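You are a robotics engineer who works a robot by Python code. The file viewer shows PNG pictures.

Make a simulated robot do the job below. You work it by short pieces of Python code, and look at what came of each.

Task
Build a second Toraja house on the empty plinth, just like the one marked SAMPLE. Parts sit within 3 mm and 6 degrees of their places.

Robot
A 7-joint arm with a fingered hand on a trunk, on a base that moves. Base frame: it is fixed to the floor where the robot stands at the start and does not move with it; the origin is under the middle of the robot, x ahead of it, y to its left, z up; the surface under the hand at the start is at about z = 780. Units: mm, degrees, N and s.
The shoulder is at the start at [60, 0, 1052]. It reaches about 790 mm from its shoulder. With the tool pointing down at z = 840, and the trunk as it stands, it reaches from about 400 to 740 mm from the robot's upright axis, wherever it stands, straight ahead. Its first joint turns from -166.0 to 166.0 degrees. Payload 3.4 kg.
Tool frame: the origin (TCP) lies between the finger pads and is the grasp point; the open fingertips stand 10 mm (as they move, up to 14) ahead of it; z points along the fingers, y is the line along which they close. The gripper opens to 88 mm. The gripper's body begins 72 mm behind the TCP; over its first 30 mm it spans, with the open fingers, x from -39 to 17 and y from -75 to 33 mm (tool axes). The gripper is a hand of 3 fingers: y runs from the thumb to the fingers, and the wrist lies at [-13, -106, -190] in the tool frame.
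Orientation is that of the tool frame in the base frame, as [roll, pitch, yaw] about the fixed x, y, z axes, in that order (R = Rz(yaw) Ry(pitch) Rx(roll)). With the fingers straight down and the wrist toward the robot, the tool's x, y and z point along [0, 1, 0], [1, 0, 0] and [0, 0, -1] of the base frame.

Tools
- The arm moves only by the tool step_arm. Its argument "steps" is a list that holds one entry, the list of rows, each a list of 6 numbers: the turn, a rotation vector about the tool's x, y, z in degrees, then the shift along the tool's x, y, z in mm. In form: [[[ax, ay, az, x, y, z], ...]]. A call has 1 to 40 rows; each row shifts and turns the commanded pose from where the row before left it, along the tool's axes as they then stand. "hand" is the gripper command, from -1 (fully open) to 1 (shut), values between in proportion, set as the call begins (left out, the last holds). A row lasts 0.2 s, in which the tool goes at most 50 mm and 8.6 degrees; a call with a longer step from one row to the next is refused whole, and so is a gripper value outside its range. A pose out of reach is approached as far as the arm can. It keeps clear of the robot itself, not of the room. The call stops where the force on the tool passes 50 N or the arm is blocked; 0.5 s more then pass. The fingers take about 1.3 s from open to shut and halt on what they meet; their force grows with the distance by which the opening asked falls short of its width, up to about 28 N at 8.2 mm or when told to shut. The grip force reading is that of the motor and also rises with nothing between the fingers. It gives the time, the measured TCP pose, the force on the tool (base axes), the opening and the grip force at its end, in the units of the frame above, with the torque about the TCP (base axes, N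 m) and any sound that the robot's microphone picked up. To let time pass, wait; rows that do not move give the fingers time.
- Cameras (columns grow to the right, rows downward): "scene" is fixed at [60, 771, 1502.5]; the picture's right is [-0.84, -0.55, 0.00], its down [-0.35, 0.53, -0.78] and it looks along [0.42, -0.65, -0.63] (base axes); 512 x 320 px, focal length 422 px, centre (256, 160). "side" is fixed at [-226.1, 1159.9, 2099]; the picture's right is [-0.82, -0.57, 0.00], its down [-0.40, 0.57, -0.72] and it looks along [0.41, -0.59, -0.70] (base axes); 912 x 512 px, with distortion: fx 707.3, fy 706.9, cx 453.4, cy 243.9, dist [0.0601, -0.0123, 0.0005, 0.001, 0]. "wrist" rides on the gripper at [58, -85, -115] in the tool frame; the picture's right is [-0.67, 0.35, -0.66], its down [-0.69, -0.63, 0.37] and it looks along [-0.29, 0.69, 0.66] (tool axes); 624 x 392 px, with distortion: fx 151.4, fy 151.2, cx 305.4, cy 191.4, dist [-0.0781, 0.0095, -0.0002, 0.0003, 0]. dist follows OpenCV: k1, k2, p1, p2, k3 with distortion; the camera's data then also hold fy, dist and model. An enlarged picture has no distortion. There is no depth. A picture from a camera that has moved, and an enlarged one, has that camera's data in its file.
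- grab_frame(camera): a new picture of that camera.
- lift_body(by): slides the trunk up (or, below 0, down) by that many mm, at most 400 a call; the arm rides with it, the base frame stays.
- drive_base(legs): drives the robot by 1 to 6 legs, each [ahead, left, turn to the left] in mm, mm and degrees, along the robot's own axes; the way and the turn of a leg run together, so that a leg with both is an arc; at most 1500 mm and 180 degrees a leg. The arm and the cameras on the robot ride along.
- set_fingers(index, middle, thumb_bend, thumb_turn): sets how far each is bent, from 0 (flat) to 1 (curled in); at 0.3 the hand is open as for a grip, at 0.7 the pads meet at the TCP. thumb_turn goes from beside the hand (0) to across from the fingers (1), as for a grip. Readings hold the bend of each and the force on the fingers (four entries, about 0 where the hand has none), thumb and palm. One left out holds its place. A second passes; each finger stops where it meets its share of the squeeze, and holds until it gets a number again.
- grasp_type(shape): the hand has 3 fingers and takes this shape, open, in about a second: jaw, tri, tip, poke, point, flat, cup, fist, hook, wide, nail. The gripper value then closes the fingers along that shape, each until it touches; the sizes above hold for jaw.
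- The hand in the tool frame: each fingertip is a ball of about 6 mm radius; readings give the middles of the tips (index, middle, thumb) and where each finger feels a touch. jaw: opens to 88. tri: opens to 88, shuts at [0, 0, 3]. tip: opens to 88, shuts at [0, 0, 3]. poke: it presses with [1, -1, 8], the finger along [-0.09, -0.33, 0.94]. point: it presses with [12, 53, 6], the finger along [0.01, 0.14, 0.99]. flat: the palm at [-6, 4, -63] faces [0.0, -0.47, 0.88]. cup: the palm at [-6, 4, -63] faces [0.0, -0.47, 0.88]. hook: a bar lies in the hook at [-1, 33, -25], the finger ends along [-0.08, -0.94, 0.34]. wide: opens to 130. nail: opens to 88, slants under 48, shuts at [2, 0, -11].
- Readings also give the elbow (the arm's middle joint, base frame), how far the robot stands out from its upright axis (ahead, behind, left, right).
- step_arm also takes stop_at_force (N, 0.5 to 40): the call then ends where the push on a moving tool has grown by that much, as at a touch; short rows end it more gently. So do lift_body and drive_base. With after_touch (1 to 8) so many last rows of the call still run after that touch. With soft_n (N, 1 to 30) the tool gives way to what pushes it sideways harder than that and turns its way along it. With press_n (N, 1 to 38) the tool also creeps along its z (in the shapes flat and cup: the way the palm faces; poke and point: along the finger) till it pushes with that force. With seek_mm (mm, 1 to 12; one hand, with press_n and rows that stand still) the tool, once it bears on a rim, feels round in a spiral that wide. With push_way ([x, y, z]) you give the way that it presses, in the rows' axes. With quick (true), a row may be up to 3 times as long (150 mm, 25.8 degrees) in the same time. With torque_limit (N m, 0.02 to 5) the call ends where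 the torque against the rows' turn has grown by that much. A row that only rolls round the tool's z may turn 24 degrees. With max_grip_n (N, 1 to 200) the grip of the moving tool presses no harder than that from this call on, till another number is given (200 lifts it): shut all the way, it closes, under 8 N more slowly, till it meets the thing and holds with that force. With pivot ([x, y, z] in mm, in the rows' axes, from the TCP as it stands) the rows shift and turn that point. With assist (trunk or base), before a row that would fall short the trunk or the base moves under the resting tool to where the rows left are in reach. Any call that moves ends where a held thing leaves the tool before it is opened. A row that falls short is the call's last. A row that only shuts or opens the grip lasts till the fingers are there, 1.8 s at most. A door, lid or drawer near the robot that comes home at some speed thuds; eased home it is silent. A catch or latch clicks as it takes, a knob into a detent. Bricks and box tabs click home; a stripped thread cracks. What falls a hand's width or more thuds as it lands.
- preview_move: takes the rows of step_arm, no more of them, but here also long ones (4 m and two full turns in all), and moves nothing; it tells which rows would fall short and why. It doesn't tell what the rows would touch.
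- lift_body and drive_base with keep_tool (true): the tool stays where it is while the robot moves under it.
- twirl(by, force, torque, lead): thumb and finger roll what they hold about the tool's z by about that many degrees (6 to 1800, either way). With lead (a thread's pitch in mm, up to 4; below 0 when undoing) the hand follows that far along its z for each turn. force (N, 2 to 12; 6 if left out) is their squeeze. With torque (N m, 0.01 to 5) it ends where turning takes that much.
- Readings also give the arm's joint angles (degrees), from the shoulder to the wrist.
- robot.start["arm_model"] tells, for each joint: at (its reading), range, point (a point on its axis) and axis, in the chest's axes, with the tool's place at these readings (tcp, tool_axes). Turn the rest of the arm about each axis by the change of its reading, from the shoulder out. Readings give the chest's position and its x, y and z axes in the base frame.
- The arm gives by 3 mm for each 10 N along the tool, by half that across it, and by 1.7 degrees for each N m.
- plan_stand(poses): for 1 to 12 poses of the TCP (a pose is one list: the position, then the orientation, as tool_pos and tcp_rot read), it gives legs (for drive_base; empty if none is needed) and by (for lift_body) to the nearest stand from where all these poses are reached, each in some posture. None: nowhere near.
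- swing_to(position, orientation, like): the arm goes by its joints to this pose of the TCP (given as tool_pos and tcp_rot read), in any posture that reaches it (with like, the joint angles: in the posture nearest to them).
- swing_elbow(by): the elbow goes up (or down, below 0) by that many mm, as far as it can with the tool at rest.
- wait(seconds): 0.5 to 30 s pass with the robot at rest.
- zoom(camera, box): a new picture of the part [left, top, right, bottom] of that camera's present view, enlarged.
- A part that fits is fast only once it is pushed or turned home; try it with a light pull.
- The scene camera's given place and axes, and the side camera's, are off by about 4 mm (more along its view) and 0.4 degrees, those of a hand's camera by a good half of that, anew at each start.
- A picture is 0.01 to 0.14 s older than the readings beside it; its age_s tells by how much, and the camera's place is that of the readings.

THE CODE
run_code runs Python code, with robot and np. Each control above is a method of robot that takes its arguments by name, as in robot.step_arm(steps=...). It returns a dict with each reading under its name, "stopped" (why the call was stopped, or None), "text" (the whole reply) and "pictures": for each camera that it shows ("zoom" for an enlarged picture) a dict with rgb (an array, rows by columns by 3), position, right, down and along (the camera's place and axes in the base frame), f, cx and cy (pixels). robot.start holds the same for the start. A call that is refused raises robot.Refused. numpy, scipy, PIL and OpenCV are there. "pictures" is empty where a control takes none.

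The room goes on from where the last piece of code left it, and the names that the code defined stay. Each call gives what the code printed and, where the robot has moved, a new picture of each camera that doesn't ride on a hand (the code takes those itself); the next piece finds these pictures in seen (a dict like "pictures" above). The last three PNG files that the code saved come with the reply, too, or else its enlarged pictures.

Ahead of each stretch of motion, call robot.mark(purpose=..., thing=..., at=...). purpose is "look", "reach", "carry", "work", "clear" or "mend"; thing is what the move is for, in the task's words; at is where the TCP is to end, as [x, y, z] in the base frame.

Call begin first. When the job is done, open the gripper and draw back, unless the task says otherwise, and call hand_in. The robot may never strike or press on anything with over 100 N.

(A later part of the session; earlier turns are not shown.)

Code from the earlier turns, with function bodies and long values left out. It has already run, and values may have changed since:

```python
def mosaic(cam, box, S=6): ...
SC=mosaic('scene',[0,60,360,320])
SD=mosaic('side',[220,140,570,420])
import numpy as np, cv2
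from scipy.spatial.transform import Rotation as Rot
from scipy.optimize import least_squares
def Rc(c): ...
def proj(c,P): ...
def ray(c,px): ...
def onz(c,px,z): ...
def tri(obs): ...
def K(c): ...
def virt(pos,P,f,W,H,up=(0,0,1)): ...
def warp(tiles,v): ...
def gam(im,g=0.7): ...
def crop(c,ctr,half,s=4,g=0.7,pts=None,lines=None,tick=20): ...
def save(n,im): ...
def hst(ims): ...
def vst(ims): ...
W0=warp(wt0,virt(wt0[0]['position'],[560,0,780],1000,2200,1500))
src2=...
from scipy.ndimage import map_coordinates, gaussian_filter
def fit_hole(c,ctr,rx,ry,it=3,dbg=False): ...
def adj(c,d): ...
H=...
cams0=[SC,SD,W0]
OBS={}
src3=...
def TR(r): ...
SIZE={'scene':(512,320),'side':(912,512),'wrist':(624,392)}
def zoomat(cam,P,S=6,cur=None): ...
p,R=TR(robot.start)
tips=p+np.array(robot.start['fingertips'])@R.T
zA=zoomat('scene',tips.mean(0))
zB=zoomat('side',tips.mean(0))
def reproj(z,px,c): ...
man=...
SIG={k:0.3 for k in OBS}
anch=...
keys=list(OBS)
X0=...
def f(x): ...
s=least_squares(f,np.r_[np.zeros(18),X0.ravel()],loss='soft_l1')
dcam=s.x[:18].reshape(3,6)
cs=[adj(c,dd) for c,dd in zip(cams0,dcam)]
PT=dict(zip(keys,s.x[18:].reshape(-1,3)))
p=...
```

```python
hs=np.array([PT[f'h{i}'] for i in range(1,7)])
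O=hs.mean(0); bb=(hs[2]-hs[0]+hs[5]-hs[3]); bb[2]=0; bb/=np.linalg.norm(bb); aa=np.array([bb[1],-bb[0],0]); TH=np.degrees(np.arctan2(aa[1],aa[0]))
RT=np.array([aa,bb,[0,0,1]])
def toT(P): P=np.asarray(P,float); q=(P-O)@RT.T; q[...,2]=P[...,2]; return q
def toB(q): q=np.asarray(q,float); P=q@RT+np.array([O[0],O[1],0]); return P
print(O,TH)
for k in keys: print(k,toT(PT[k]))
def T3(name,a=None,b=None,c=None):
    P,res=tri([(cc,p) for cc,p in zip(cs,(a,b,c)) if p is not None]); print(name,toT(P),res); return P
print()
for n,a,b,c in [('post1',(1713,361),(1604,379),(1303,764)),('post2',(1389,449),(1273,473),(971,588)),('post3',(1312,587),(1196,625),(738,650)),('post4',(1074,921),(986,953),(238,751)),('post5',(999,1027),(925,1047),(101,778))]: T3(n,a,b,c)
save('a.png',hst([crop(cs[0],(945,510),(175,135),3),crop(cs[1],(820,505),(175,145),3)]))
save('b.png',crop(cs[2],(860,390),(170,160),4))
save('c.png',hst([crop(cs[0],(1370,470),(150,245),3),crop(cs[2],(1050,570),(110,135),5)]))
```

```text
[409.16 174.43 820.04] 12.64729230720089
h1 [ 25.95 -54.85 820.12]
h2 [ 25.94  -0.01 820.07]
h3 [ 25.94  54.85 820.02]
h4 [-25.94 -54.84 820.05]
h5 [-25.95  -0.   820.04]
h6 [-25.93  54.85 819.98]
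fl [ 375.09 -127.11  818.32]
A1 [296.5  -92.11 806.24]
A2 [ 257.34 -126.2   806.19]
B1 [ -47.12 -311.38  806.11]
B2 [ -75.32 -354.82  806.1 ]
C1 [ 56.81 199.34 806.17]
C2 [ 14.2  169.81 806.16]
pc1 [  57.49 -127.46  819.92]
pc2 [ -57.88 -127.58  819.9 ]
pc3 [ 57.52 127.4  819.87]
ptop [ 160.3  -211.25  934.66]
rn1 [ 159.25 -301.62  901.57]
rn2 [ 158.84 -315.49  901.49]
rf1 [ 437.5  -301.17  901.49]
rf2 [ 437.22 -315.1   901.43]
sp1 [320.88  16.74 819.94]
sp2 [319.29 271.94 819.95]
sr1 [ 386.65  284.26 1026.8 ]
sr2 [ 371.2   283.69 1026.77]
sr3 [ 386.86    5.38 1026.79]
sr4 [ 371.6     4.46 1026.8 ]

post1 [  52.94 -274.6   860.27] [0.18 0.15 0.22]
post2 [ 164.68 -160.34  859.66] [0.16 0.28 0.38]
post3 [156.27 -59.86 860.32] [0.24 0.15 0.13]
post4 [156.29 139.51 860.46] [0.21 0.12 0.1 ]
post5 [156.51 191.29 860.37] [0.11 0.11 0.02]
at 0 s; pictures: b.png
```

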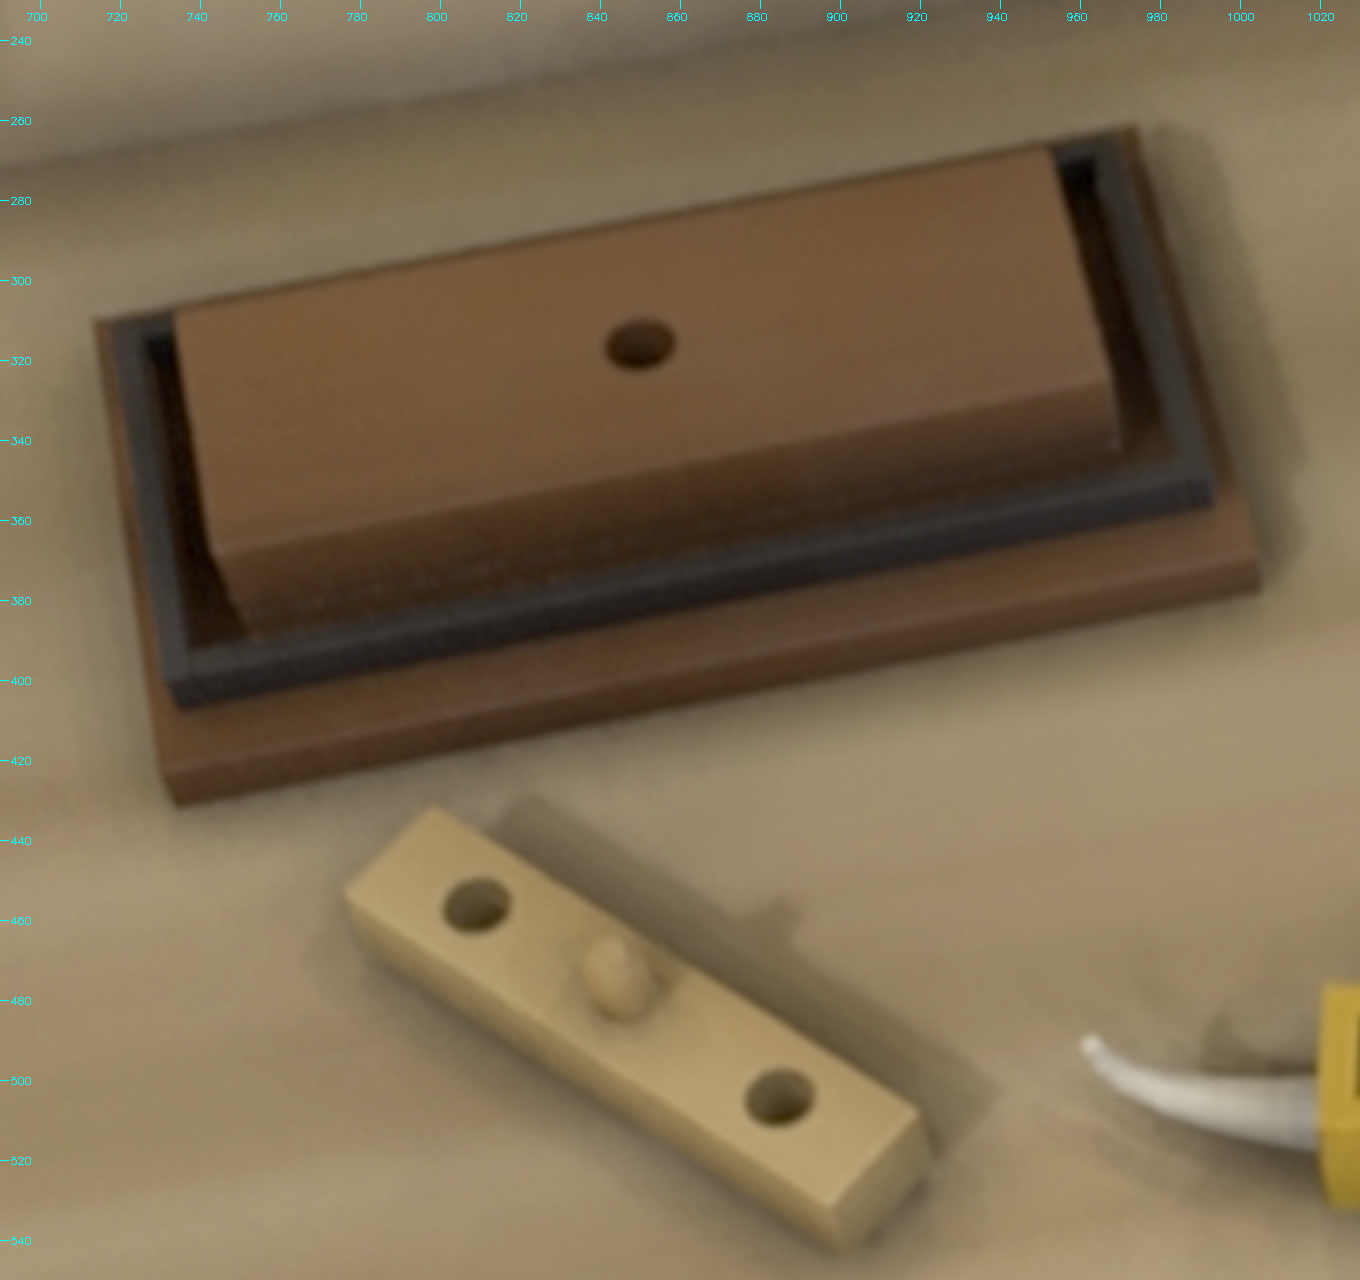

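View /workdir/runs/start0/a.png

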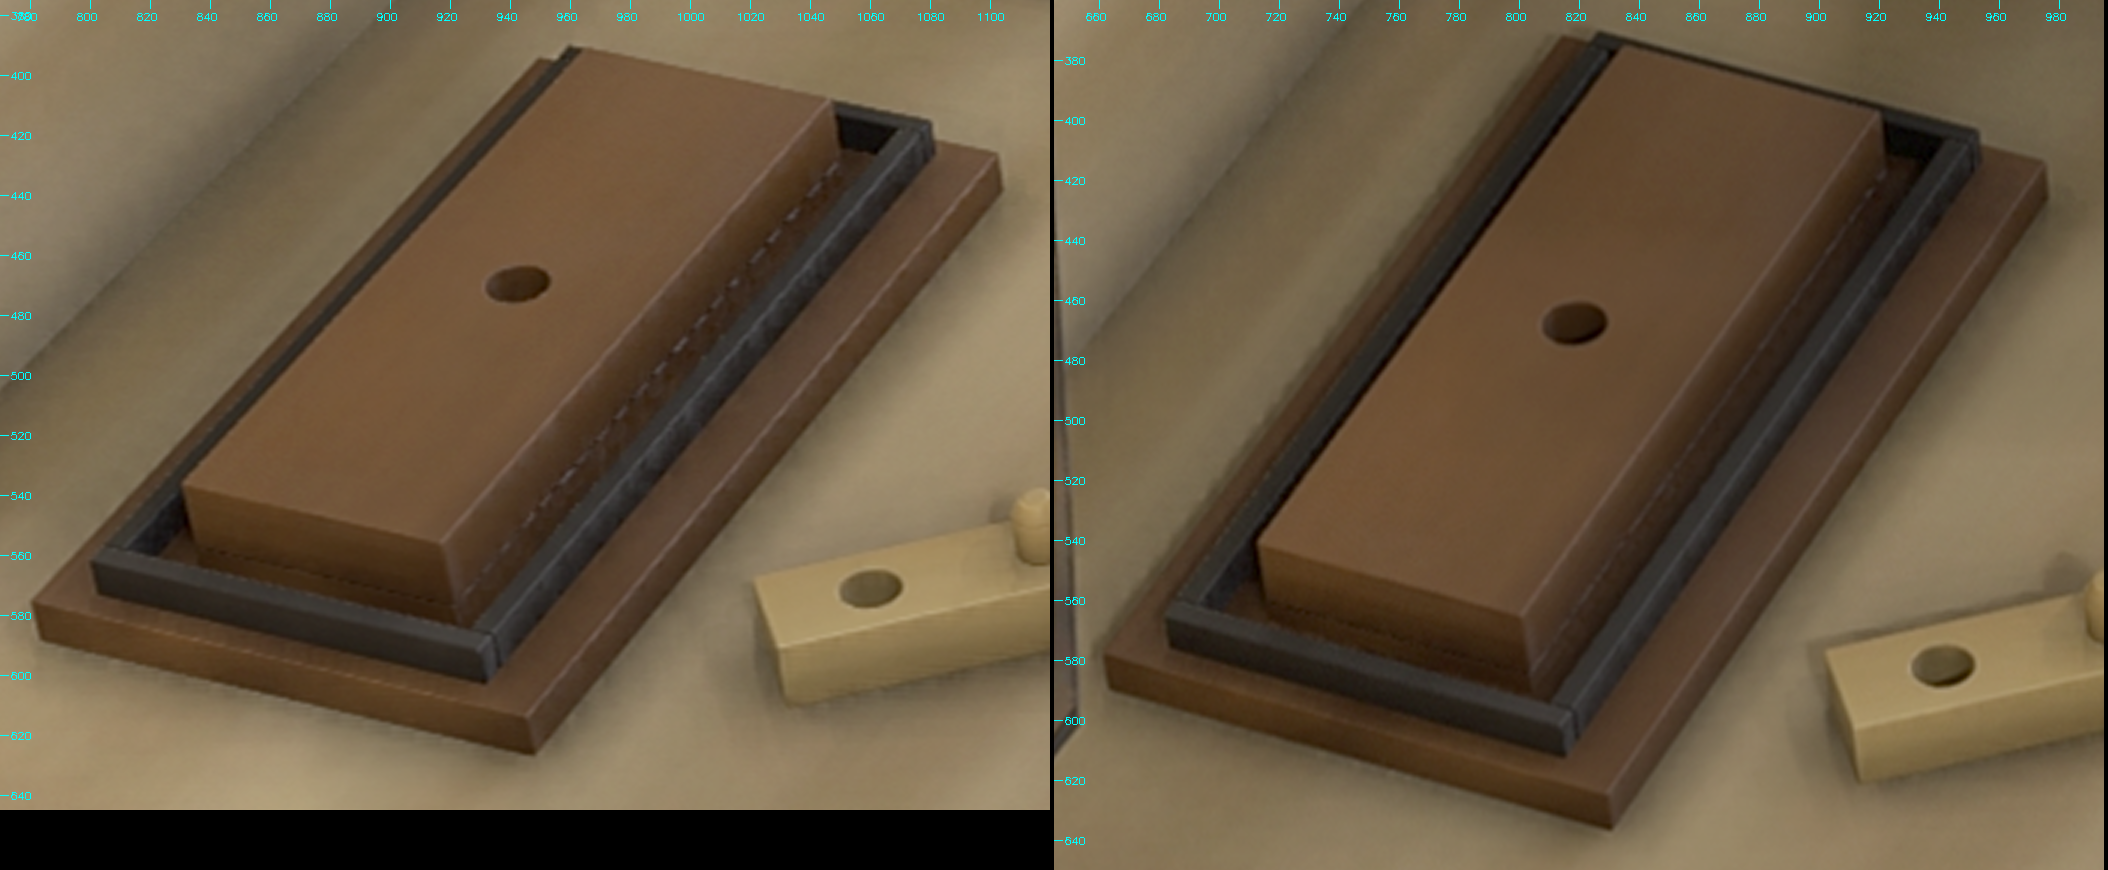

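View /workdir/runs/start0/c.png

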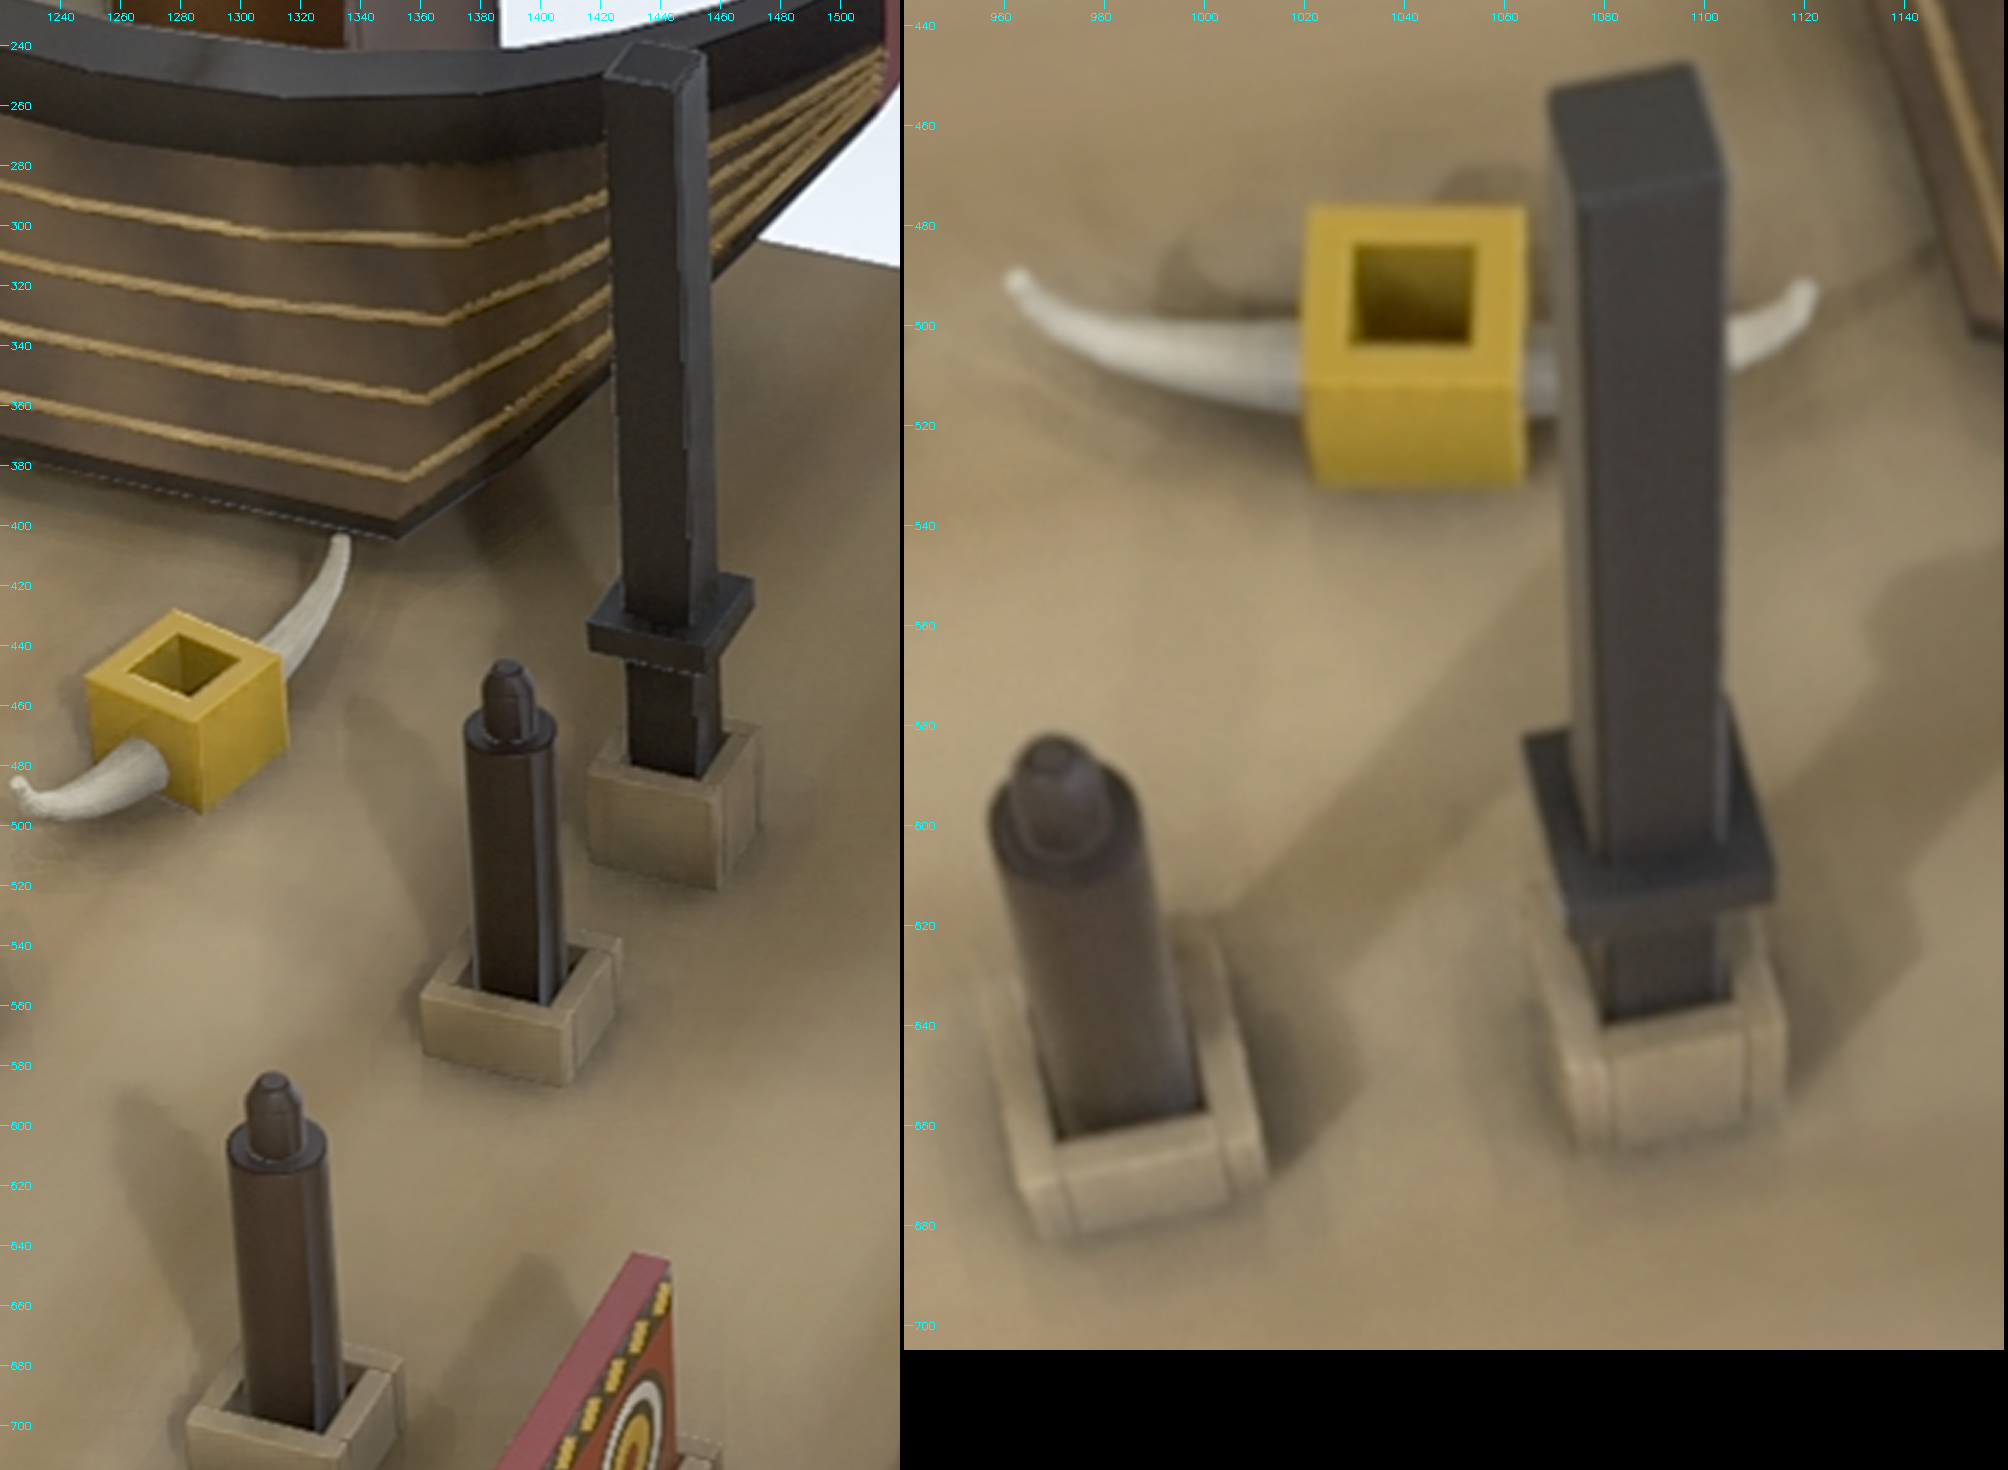

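```python
fa=lambda p:(770+p[0]/3,375+p[1]/3); fb=lambda p:(645+(p[0]-1054)/3,360+p[1]/3); fc=lambda p:(690+p[0]/4,230+p[1]/4)
for n,a,b,c in [('blk np',(443,541),(1522,615),(212,552)),('blk fp',(183,482),(1257,540),(173,311)),('blk ns',(832,98),(1882,112),(1112,375)),('blk fs',(583,47),(1620,45),(1050,146)),
('rim np',(487,645),(1565,722),(168,680)),('rim ns',(932,121),(1979,129),(1210,478)),('rim fp',(90,562),(1165,617),(110,318)),
('pl np',(527,716),(1609,794),(164,774)),('pl ns',(998,153),(2045,161),(1259,558)),('pl fp',(32,602),(1103,651),(95,319)),('plb np',(535,755),(1612,829),(176,806)),
('beam c1',(753,577),(1826,652),(434,803)),('beam c2',(778,644),(1853,729),(343,890))]: T3(n,fa(a),fb(b),fc(c))
print('rim inner',toT(onz(cs[0],fa((130,550)),808.3)),toT(onz(cs[0],fa((480,631)),808.3)),toT(onz(cs[2],fc((145,340)),808.3)),toT(onz(cs[2],fc((192,655)),808.3)),toT(onz(cs[2],fc((1178,457)),808.3)))
print('beam',toT(onz(cs[2],[fc(p) for p in [(434,803),(343,890),(830,1207),(918,1112)]],806.2)))
fa=lambda p:(1220+p[0]/3,225+p[1]/3); fc=lambda p:(940+(p[0]-904)/5,435+p[1]/5)
for n,a,c in [('y1',(86,677),(1310,205)),('y2',(192,724),(1302,387)),('y3',(283,655),(1523,387)),('y4',(175,608),(1526,205)),('yb',(203,813),(1311,487)),
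('yi1',(128,671),(1353,244)),('yi2',(187,697),(1348,346)),('yi3',(241,659),(1473,346)),('ytip',(18,783),(1016,280)),('ytip2',(342,540),(1805,290)),
('col1',(587,622),(1521,737)),('col2',(707,645),(1566,905)),('col3',(753,578),(1776,866)),('colb',(708,673),(1570,941)),
('hol1',(420,993),(968,978)),('hol2',(564,1021),(1028,1186)),('holb',(567,1086),(1040,1242)),('ph2',(716,797),(1566,1070)),
('shoulder',(511,729),(1065,820)),('tip',(508,667),(1050,757)),('pt1',(604,78),(1548,90)),('pt2',(683,91),(1578,207)),('pt3',(708,53),(1727,175))]: T3(n,fa(a),None,fc(c))
save('a.png',crop(cs[0],(1260,1050),(240,430),1.8,tick=50))
save('b.png',crop(cs[2],(460,790),(400,290),1.8,tick=50))
```

```text
blk np [351.75 -66.9  818.56] [0.13 0.12 0.09]
blk fp [395.31 -65.86 818.81] [0.1  0.17 0.08]
blk ns [ 354.81 -188.67  818.06] [0.19 0.26 0.38]
blk fs [ 399.49 -187.92  817.46] [0.07 0.12 0.05]
rim np [340.16 -57.06 809.67] [0.22 0.26 0.12]
rim ns [ 343.77 -199.24  809.17] [0.09 0.38 0.43]
rim fp [406.23 -54.88 809.13] [0.23 0.23 0.44]
pl np [331.99 -53.04 801.67] [0.23 0.13 0.11]
pl ns [ 335.19 -203.74  802.  ] [0.14 0.3  0.43]
pl fp [415.26 -51.01 801.92] [0.18 0.14 0.07]
plb np [331.81 -52.5  795.09] [0.17 0.1  0.27]
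beam c1 [314.2  -88.56 806.18] [0.07 0.36 0.29]
beam c2 [302.71 -75.32 806.36] [0.27 0.36 0.15]
rim inner [402.74 -60.   808.3 ] [343.83 -61.2  808.3 ] [402.61 -59.1  808.3 ] [344.89 -60.23 808.3 ] [ 348.74 -195.59  808.3 ]
beam [[ 314.56  -88.61  806.2 ]
 [ 303.04  -75.32  806.2 ]
 [ 239.33 -129.92  806.2 ]
 [ 251.1  -143.09  806.2 ]]
y1 [ 253.97 -197.2   812.15] [0.17 0.17]
y2 [ 233.13 -192.03  811.52] [0.21 0.21]
y3 [ 227.67 -213.68  811.69] [0. 0.]
y4 [ 248.7  -218.69  812.42] [0.18 0.18]
yb [ 232.42 -191.64  795.03] [0.01 0.01]
yi1 [ 248.18 -200.49  812.41] [0.04 0.04]
yi2 [ 236.49 -197.51  812.14] [0.2 0.2]
yi3 [ 233.13 -209.75  812.29] [0.1 0.1]
ytip [ 250.46 -166.23  813.84] [0.09 0.09]
ytip2 [ 231.07 -243.77  813.49] [0.25 0.25]
col1 [ 170.16 -201.73  839.87] [0.02 0.02]
col2 [ 151.06 -201.76  840.65] [0.49 0.49]
col3 [ 151.15 -221.09  840.15] [0.33 0.33]
colb [ 150.8  -201.88  835.24] [0.17 0.17]
hol1 [ 175.77 -147.26  807.31] [0.25 0.25]
hol2 [ 152.97 -148.87  806.79] [0.08 0.08]
holb [ 152.92 -148.56  794.8 ] [0.05 0.05]
ph2 [ 149.64 -200.71  813.19] [0.26 0.26]
shoulder [ 164.52 -159.75  850.02] [0.17 0.17]
tip [ 164.34 -159.68  861.06] [0.02 0.02]
pt1 [ 165.97 -205.97  933.34] [0.08 0.08]
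pt2 [ 153.91 -205.59  934.29] [0.38 0.38]
pt3 [ 154.49 -216.82  934.06] [0.29 0.29]
at 0 s; pictures: a.png, b.png
```

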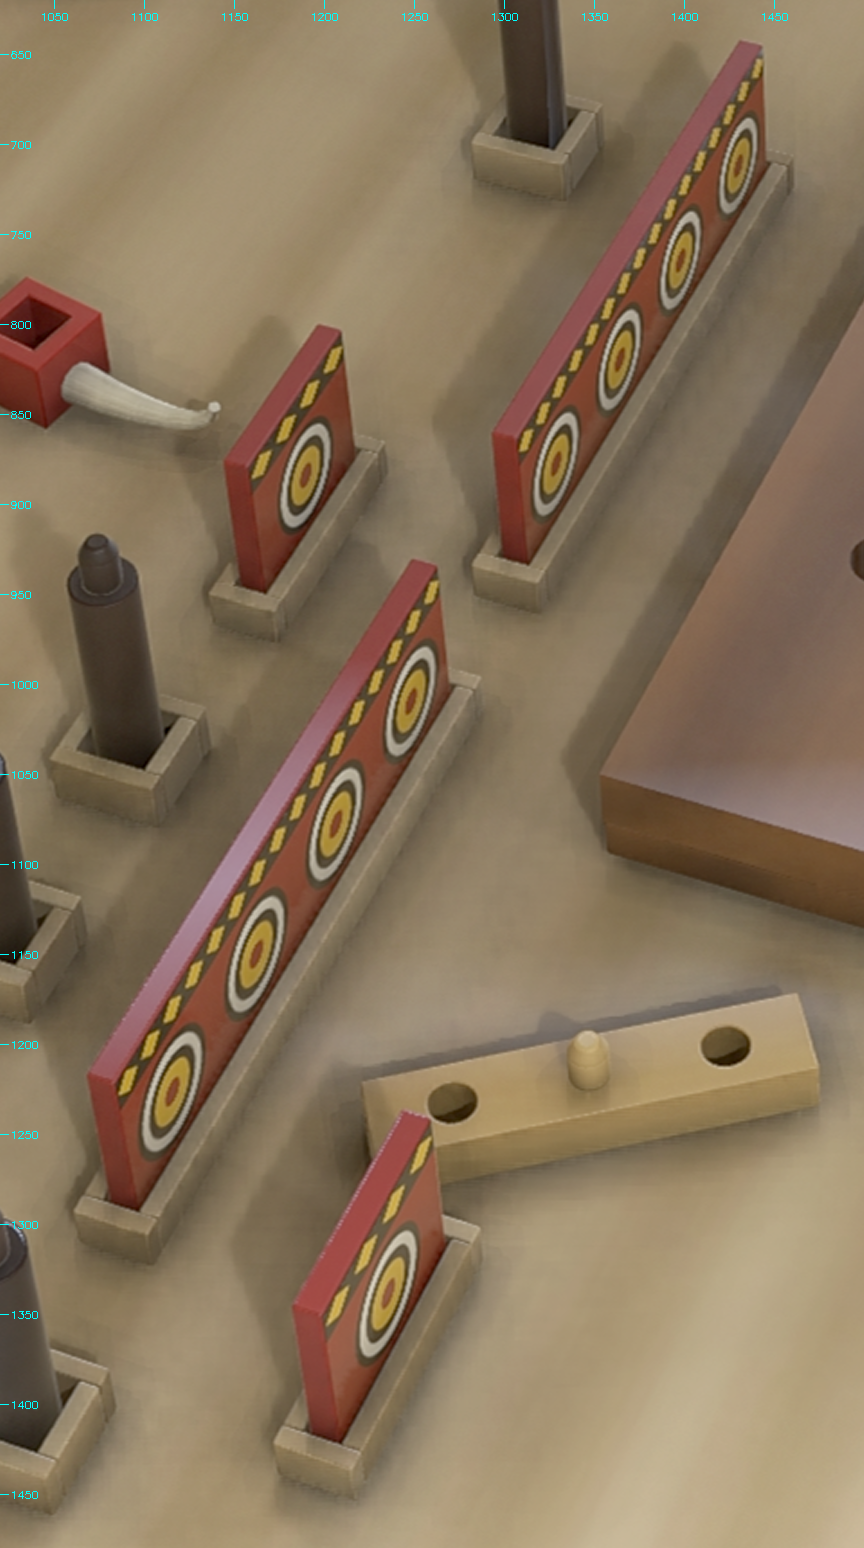

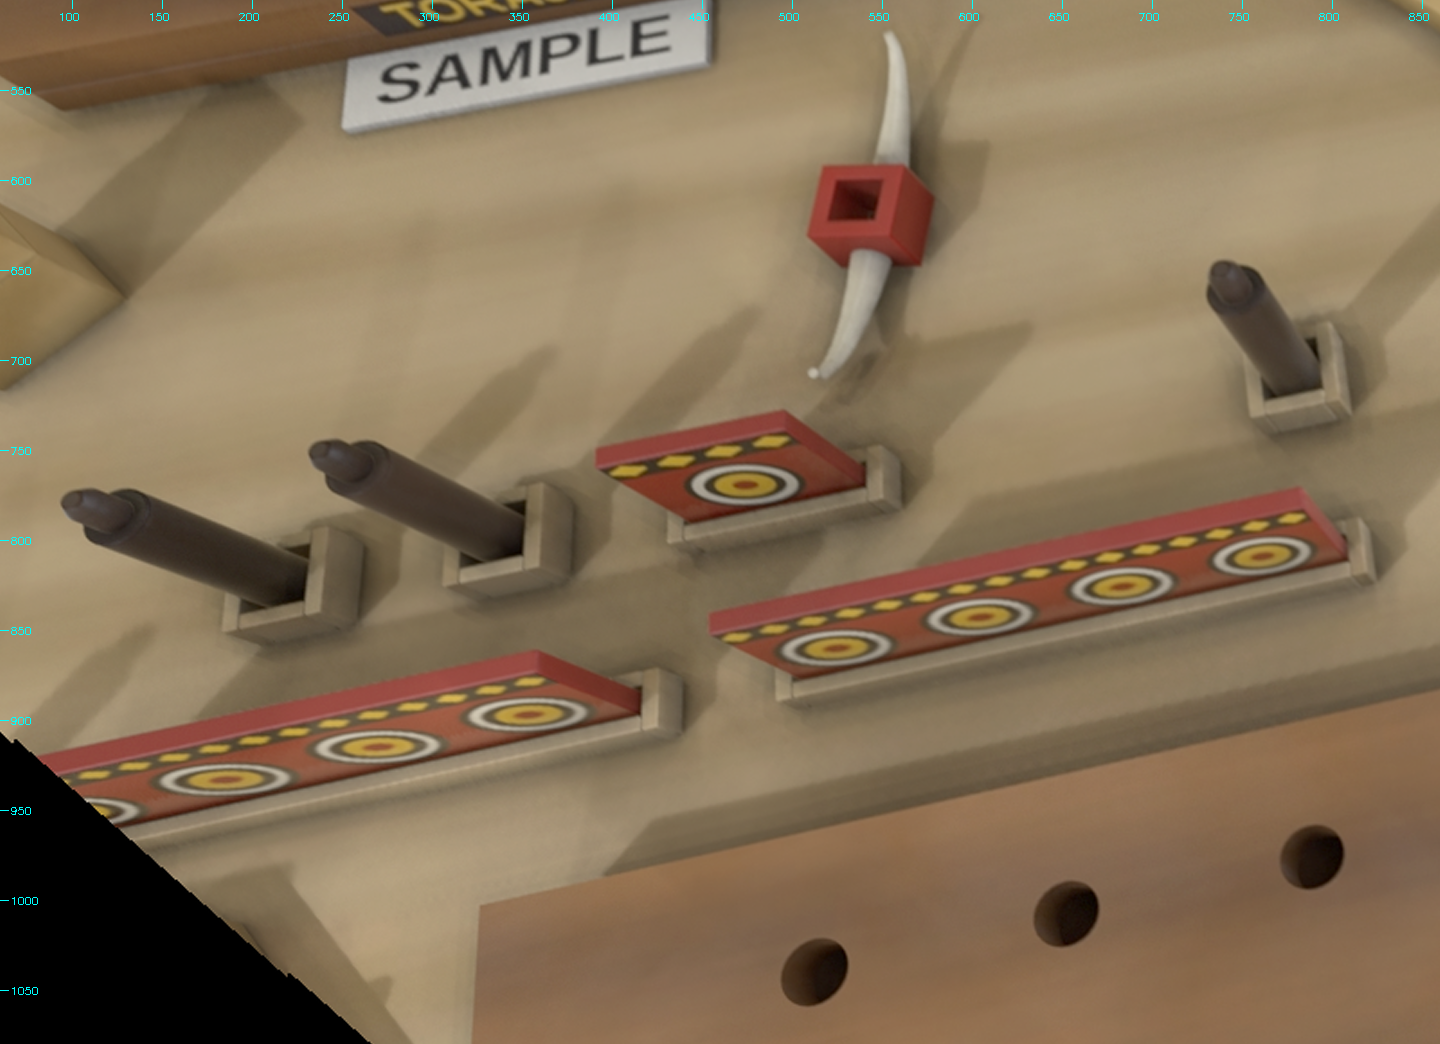

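```python
fa=lambda p:(1020+p[0]/1.8,620+p[1]/1.8); fc=lambda p:(60+p[0]/1.8,500+p[1]/1.8)
for n,a,c in [('L1 fp',(492,430),(710,613)),('L1 np',(517,435),(710,636)),('L1 fs',(740,40),(1301,487)),('L1 ns',(762,45),(1305,506)),
('S1 fp',(224,460),(597,450)),('S1 np',(249,466),(596,470)),('S1 fs',(319,324),(785,410)),('S1 ns',(341,330),(787,428)),
('L2 fs',(412,559),(537,650)),('L2 ns',(437,566),(535,672)),('hold',(536,573),(776,682)),('redtop1',(27,277),(906,165)),('redtop2',(101,313),(891,236)),('redtop3',(36,370),(807,236)),('redtip',(214,408),(813,373))]: T3(n,fa(a),None,fc(c))
print('L2',toT(onz(cs[0],[fa(p) for p in [(87,1073),(114,1079),(412,559),(437,566)]],840)))
print('S2',toT(onz(cs[0],[fa(p) for p in [(293,1304),(322,1313),(403,1110),(431,1118)]],840)))
print('redtop',toT(onz(cs[2],[fc(p) for p in [(823,166),(906,165),(891,236),(807,236)]],812)))
print('post6',toT(onz(cs[0],(1008,1294),860.6)),toT(onz(cs[1],(948,1271),860.6)))
for c,pp in ((cs[0],[(1686,651),(1755,667),(1731,722),(1659,705)]),(cs[1],[(1558,690),(1624,709),(1596,767),(1528,748)]),(cs[2],[(953,966),(965,1041),(874,1062),(864,986)]),(cs[0],[(1525,1023),(1555,1032),(1541,1059),(1510,1050)]),(cs[1],[(1388,1053),(1415,1062),(1402,1087),(1374,1078)]),(cs[2],[(405,1117),(405,1150),(370,1158),(372,1125)])): print(toT(onz(c,pp,820)).ravel())
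save('a.png',hst([crop(cs[0],(625,1195),(85,115),4),crop(cs[1],(600,1185),(85,115),4)]))
save('b.png',crop(cs[2],(460,310),(170,150),4))
save('c.png',crop(cs[0],(400,880),(230,200),3))
```

```text
L1 fp [107.33  66.6  839.97] [0.18 0.18]
L1 np [101.72  66.4  840.23] [0.25 0.25]
L1 fs [107.39 -67.1  839.57] [0. 0.]
L1 ns [102.32 -67.45 839.39] [0.17 0.17]
S1 fp [154.97  93.19 839.62] [0.3 0.3]
S1 np [149.47  93.06 839.82] [0.14 0.14]
S1 fs [155.14  50.06 839.54] [0.02 0.02]
S1 ns [150.29  49.76 839.23] [0.1 0.1]
L2 fs [107.42 104.67 839.42] [0.08 0.08]
L2 ns [102.03 104.73 839.55] [0.06 0.06]
hold [ 99.53  70.41 805.58] [1.58 1.58]
redtop1 [238.27  33.15 811.51] [0.08 0.08]
redtop2 [217.13  37.74 811.39] [0.22 0.22]
redtop3 [221.54  59.06 812.02] [0.02 0.02]
redtip [179.25  57.2  813.3 ] [0.08 0.08]
L2 [[107.29 238.57 840.  ]
 [102.17 238.06 840.  ]
 [107.23 105.13 840.  ]
 [101.75 105.13 840.  ]]
S2 [[ 51.36 268.89 840.  ]
 [ 45.96 268.78 840.  ]
 [ 51.19 226.27 840.  ]
 [ 45.83 226.11 840.  ]]
redtop [[242.6   54.69 812.  ]
 [237.8   32.9  812.  ]
 [216.44  37.4  812.  ]
 [221.53  59.07 812.  ]]
post6 [100.51 283.45 860.6 ] [100.51 283.47 860.6 ]
[  14.7  -120.25  820.    -15.29 -120.34  820.    -16.01  -84.06  820.     14.55  -83.86  820.  ]
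[  15.13 -120.29  820.    -14.91 -120.32  820.    -15.87  -83.46  820.     14.53  -82.94  820.  ]
[  14.63 -120.56  820.    -15.66 -120.04  820.    -15.32  -83.71  820.     14.94  -84.04  820.  ]
[  5.47  95.06 820.    -5.96  95.3  820.    -5.64 108.66 820.     6.   108.59 820.  ]
[  5.19  94.94 820.    -6.36  95.14 820.    -6.45 108.86 820.     5.4  108.83 820.  ]
[  5.94  95.43 820.    -6.3   95.07 820.    -6.17 107.94 820.     5.85 107.7  820.  ]
at 0 s; pictures: a.png, b.png, c.png
```

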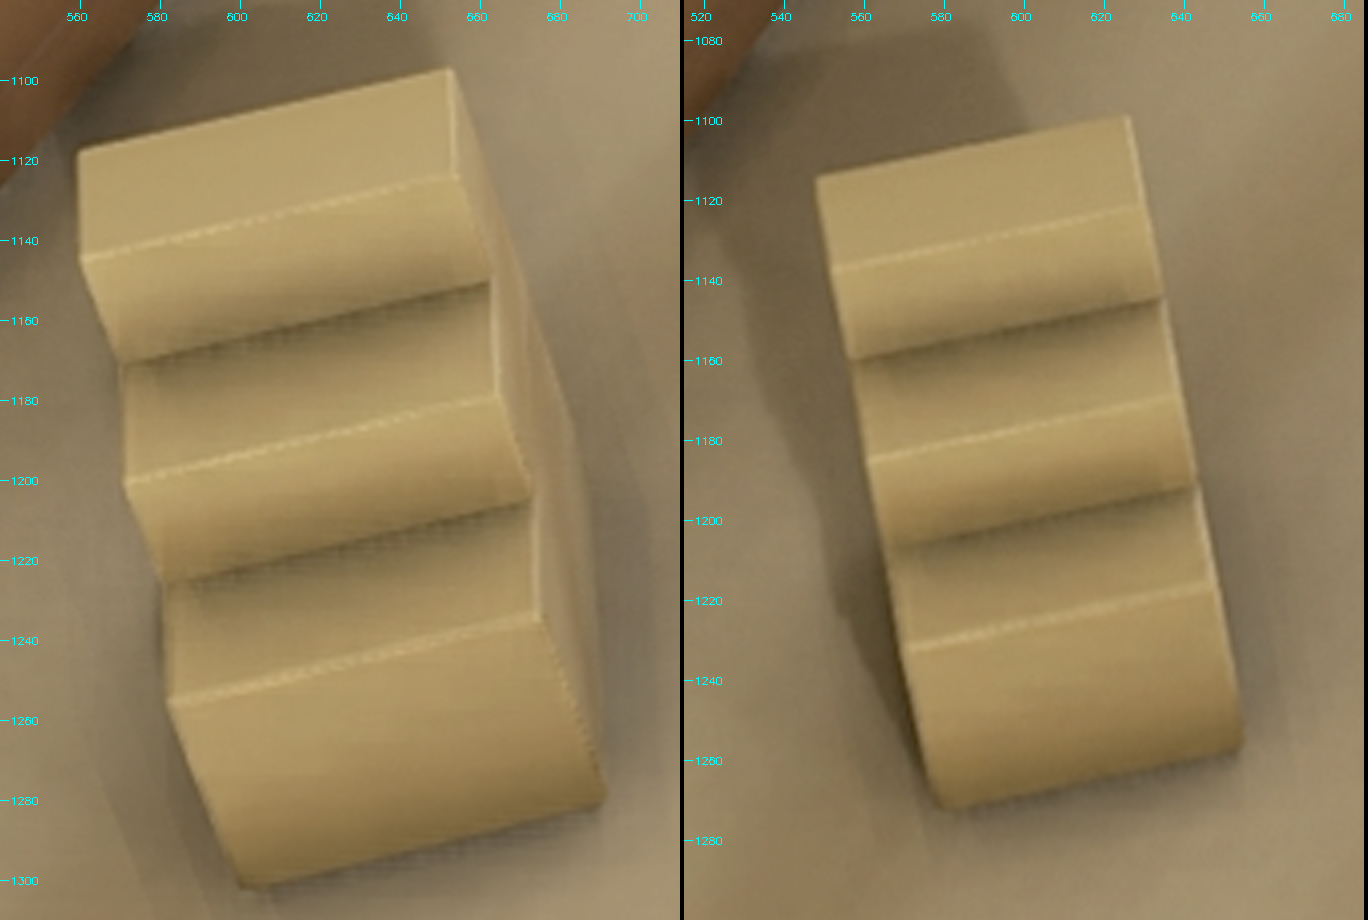

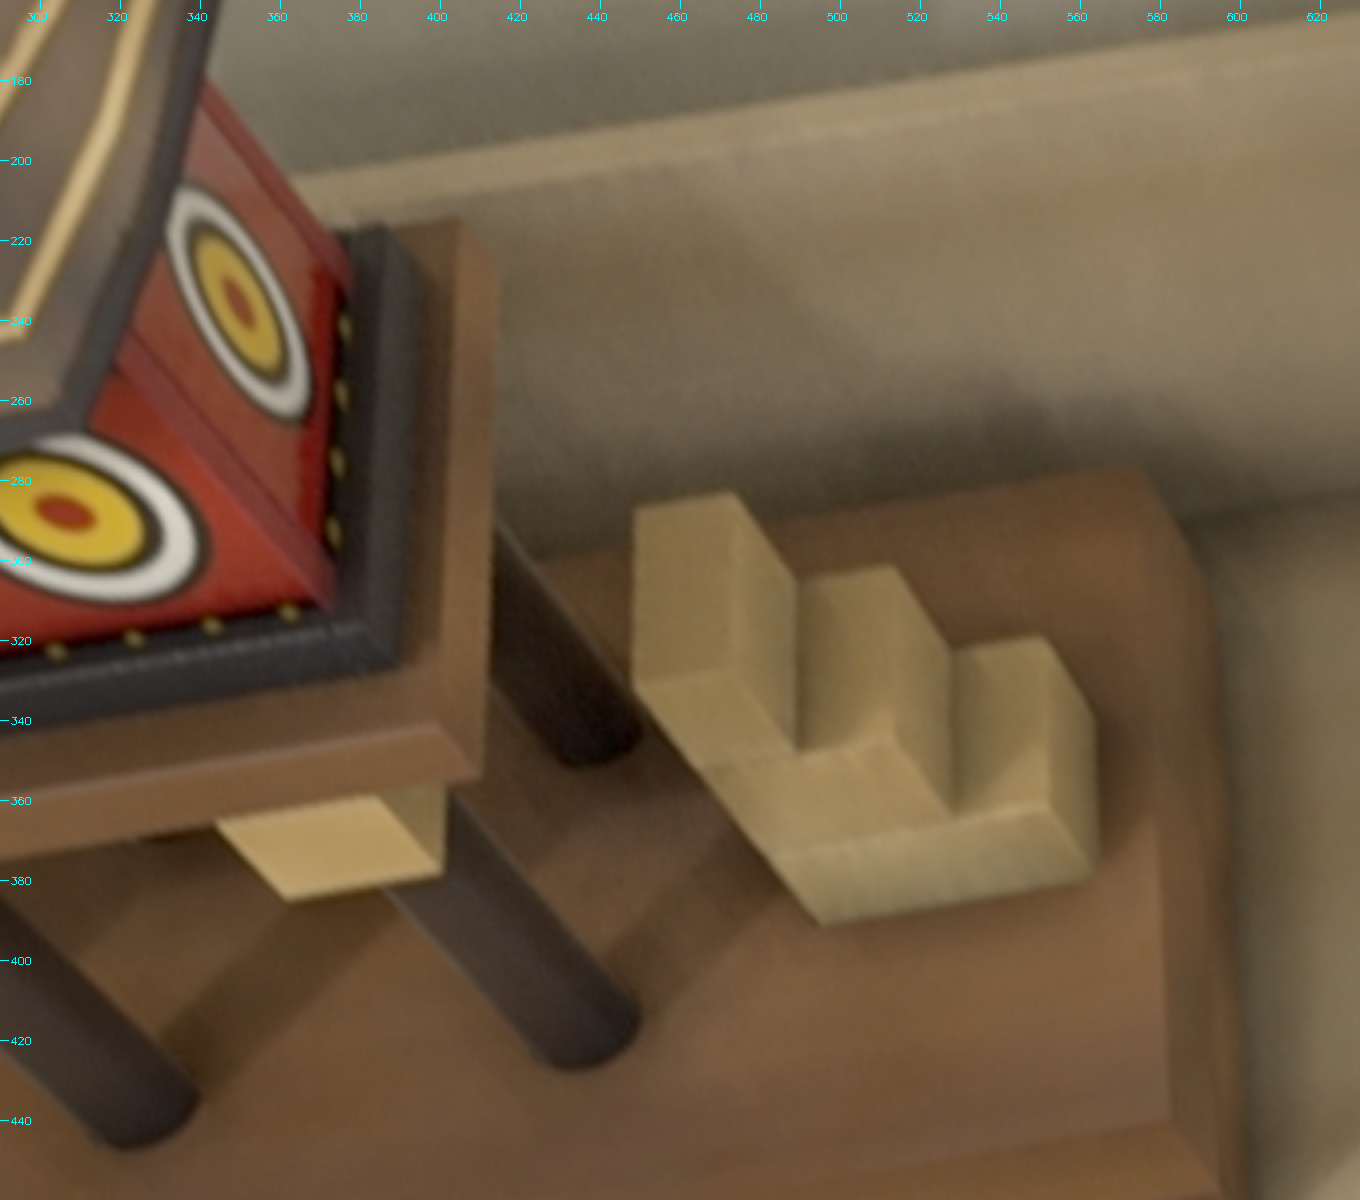

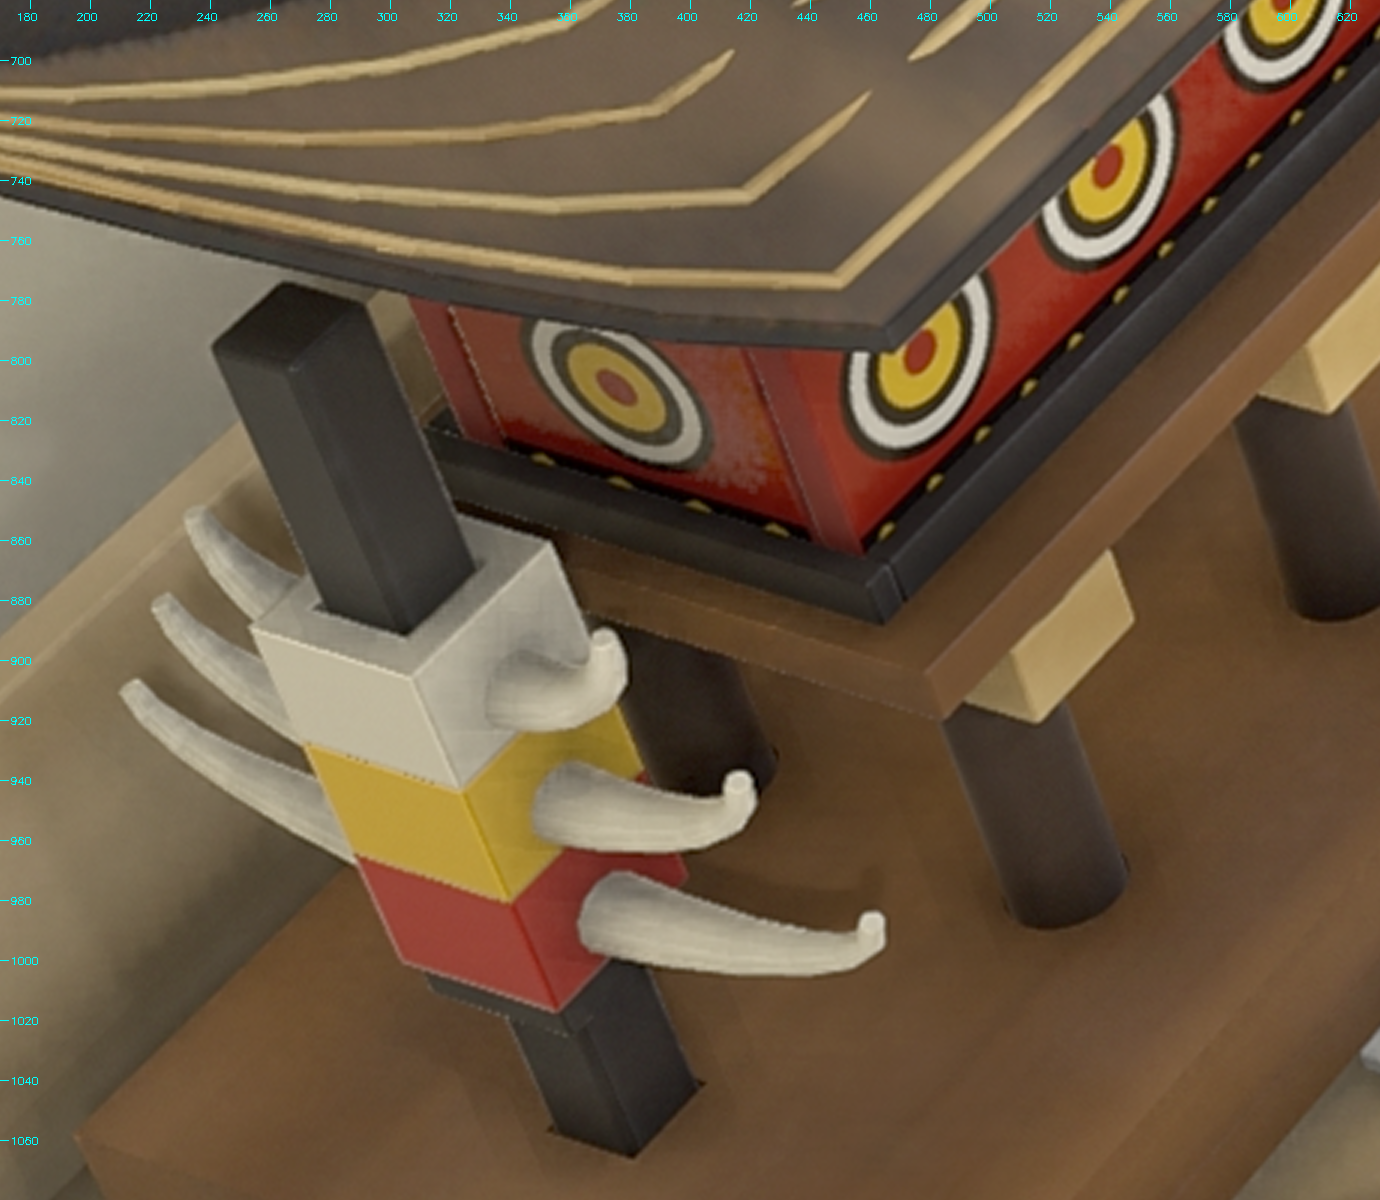

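```python
sp1,sp2=toT(PT['sp1']),toT(PT['sp2']); sb=(sp2-sp1); sb[2]=0; sb/=np.linalg.norm(sb); sa=np.array([sb[1],-sb[0],0]); sO=(sp1+sp2)/2+57.6*sa; sO[2]=0
toS=lambda P:(toT(P)-sO)@np.array([sa,sb,[0,0,1]]).T
fromS=lambda q:toB(np.asarray(q,float)@np.array([sa,sb,[0,0,1]])+sO)
def onplane(c,px,axis,val,tf=toS):
    p0=tf(c['position']); d=tf(c['position']+ray(c,px))-p0; return p0+d*(val-p0[axis])/d[axis]
fa=lambda p:(170+p[0]/3,680+p[1]/3)
for n,p,ax,v in [('poletop',(288,372),0,-5.6),('poletop',(213,347),0,5.6),('poletop',(363,302),0,-5.6),('wtop',(412,677),0,-11),('wy',(462,792),0,-11),('yr',(511,902),0,-11),('rb',(556,1013),0,-11),('polehole',(636,1158),2,820),('pl top',(927,674),0,-41.7),('pl bot',(945,719),0,-41.7),('rim',(876,568),0,-33),('beam b',(1038,723),0,-42),('beam b2',(1134,617),0,-42),('beam t',(1111,549),0,-42),('roofc',(888,349),1,69),('wallc',(864,553),0,-28)]:
    print(n,onplane(cs[0],fa(p),ax,v))
print('roof corner',toS(tri([(cs[0],(717,553)),(cs[2],(310,266))])[0]), toS(tri([(cs[0],(717,553)),(cs[1],(653,602)),(cs[2],(310,266))])[0]))
fb=lambda p:(290+p[0]/4,160+p[1]/4)
for p in [(634,683),(736,672),(797,755),(893,736),(1046,801),(822,925),(1100,875)]: print('sample stair',onplane(cs[2],fb(p),0,-14.3))
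fa=lambda p:(540+p[0]/4,1080+p[1]/4); fb=lambda p:(515+(p[0]-684)/4,1070+p[1]/4)
print('stairs base',toT(onz(cs[0],[fa((243,890)),fa((606,803)),fa((574,430))],795)),toT(onz(cs[1],[fb((945,811)),fb((1246,747))],795)),toT(onz(cs[2],[(128,664),(62,716)],795)))
for z in (841,843,845): print(z,toT(onz(cs[0],[fa(p) for p in [(77,152),(453,66),(456,175),(81,259)]],z)).ravel(),toT(onz(cs[1],[fb(p) for p in [(816,178),(1130,115),(1143,205),(833,272)]],z)).ravel())
for n,a,b,c in [('rb near',(1353,404),(1239,395),(1155,503)),('rb far',(1097,347),(966,320),(1095,300))]: T3(n,a,b,c)
save('a.png',crop(cs[0],(1260,260),(290,170),2.5))
save('b.png',crop(cs[2],(1220,280),(150,260),2.8))
save('c.png',hst([crop(cs[1],(1618,372),(60,45),6),crop(cs[2],(1410,740),(50,70),6)]))
```

```text
poletop [ -5.6  109.36 947.81]
poletop [  5.6  108.31 946.9 ]
poletop [ -5.6   98.02 947.96]
wtop [-11.   114.17 908.46]
wy [-11.   114.21 890.53]
yr [-11.   114.11 872.77]
rb [-11.   114.51 854.89]
polehole [ -4.04 107.69 820.  ]
pl top [-41.7   77.29 884.08]
pl bot [-41.7   77.16 876.69]
rim [-33.    71.61 892.58]
beam b [-42.    65.72 864.96]
beam b2 [-42.    47.94 865.35]
beam t [-42.    47.83 876.42]
roofc [-43.99  69.   927.7 ]
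wallc [-28.    68.35 890.21]
roof corner [-46.66 -69.69 929.18] [-46.69 -69.51 928.93]
sample stair [-14.3  -84.48 861.05]
sample stair [-14.3  -95.98 860.13]
sample stair [-14.3  -95.88 846.76]
sample stair [ -14.3  -107.73  847.07]
sample stair [ -14.3  -119.61  833.25]
sample stair [-14.3  -84.42 820.04]
sample stair [ -14.3  -120.03  820.07]
stairs base [[257.17 294.74 795.  ]
 [234.09 277.01 795.  ]
 [259.5  245.42 795.  ]] [[256.62 294.66 795.  ]
 [233.87 276.99 795.  ]] [[257.18 249.19 795.  ]
 [234.81 276.17 795.  ]]
841 [284.49 262.65 841.   260.74 244.11 841.   253.53 253.75 841.   277.13 271.82 841.  ] [282.74 262.26 841.   258.99 244.04 841.   252.32 253.25 841.   275.37 271.63 841.  ]
843 [282.98 263.85 843.   259.31 245.37 843.   252.12 254.98 843.   275.66 273.   843.  ] [281.65 263.6  843.   257.94 245.4  843.   251.28 254.6  843.   274.29 272.95 843.  ]
845 [281.48 265.06 845.   257.88 246.63 845.   250.71 256.21 845.   274.18 274.17 845.  ] [280.56 264.93 845.   256.89 246.76 845.   250.23 255.94 845.   273.21 274.27 845.  ]
rb near [ 228.4  -261.79  803.06] [0.93 1.13 0.31]
rb far [ 369.99 -262.85  803.33] [0.21 0.99 1.2 ]
at 0 s; pictures: a.png, b.png, c.png
```

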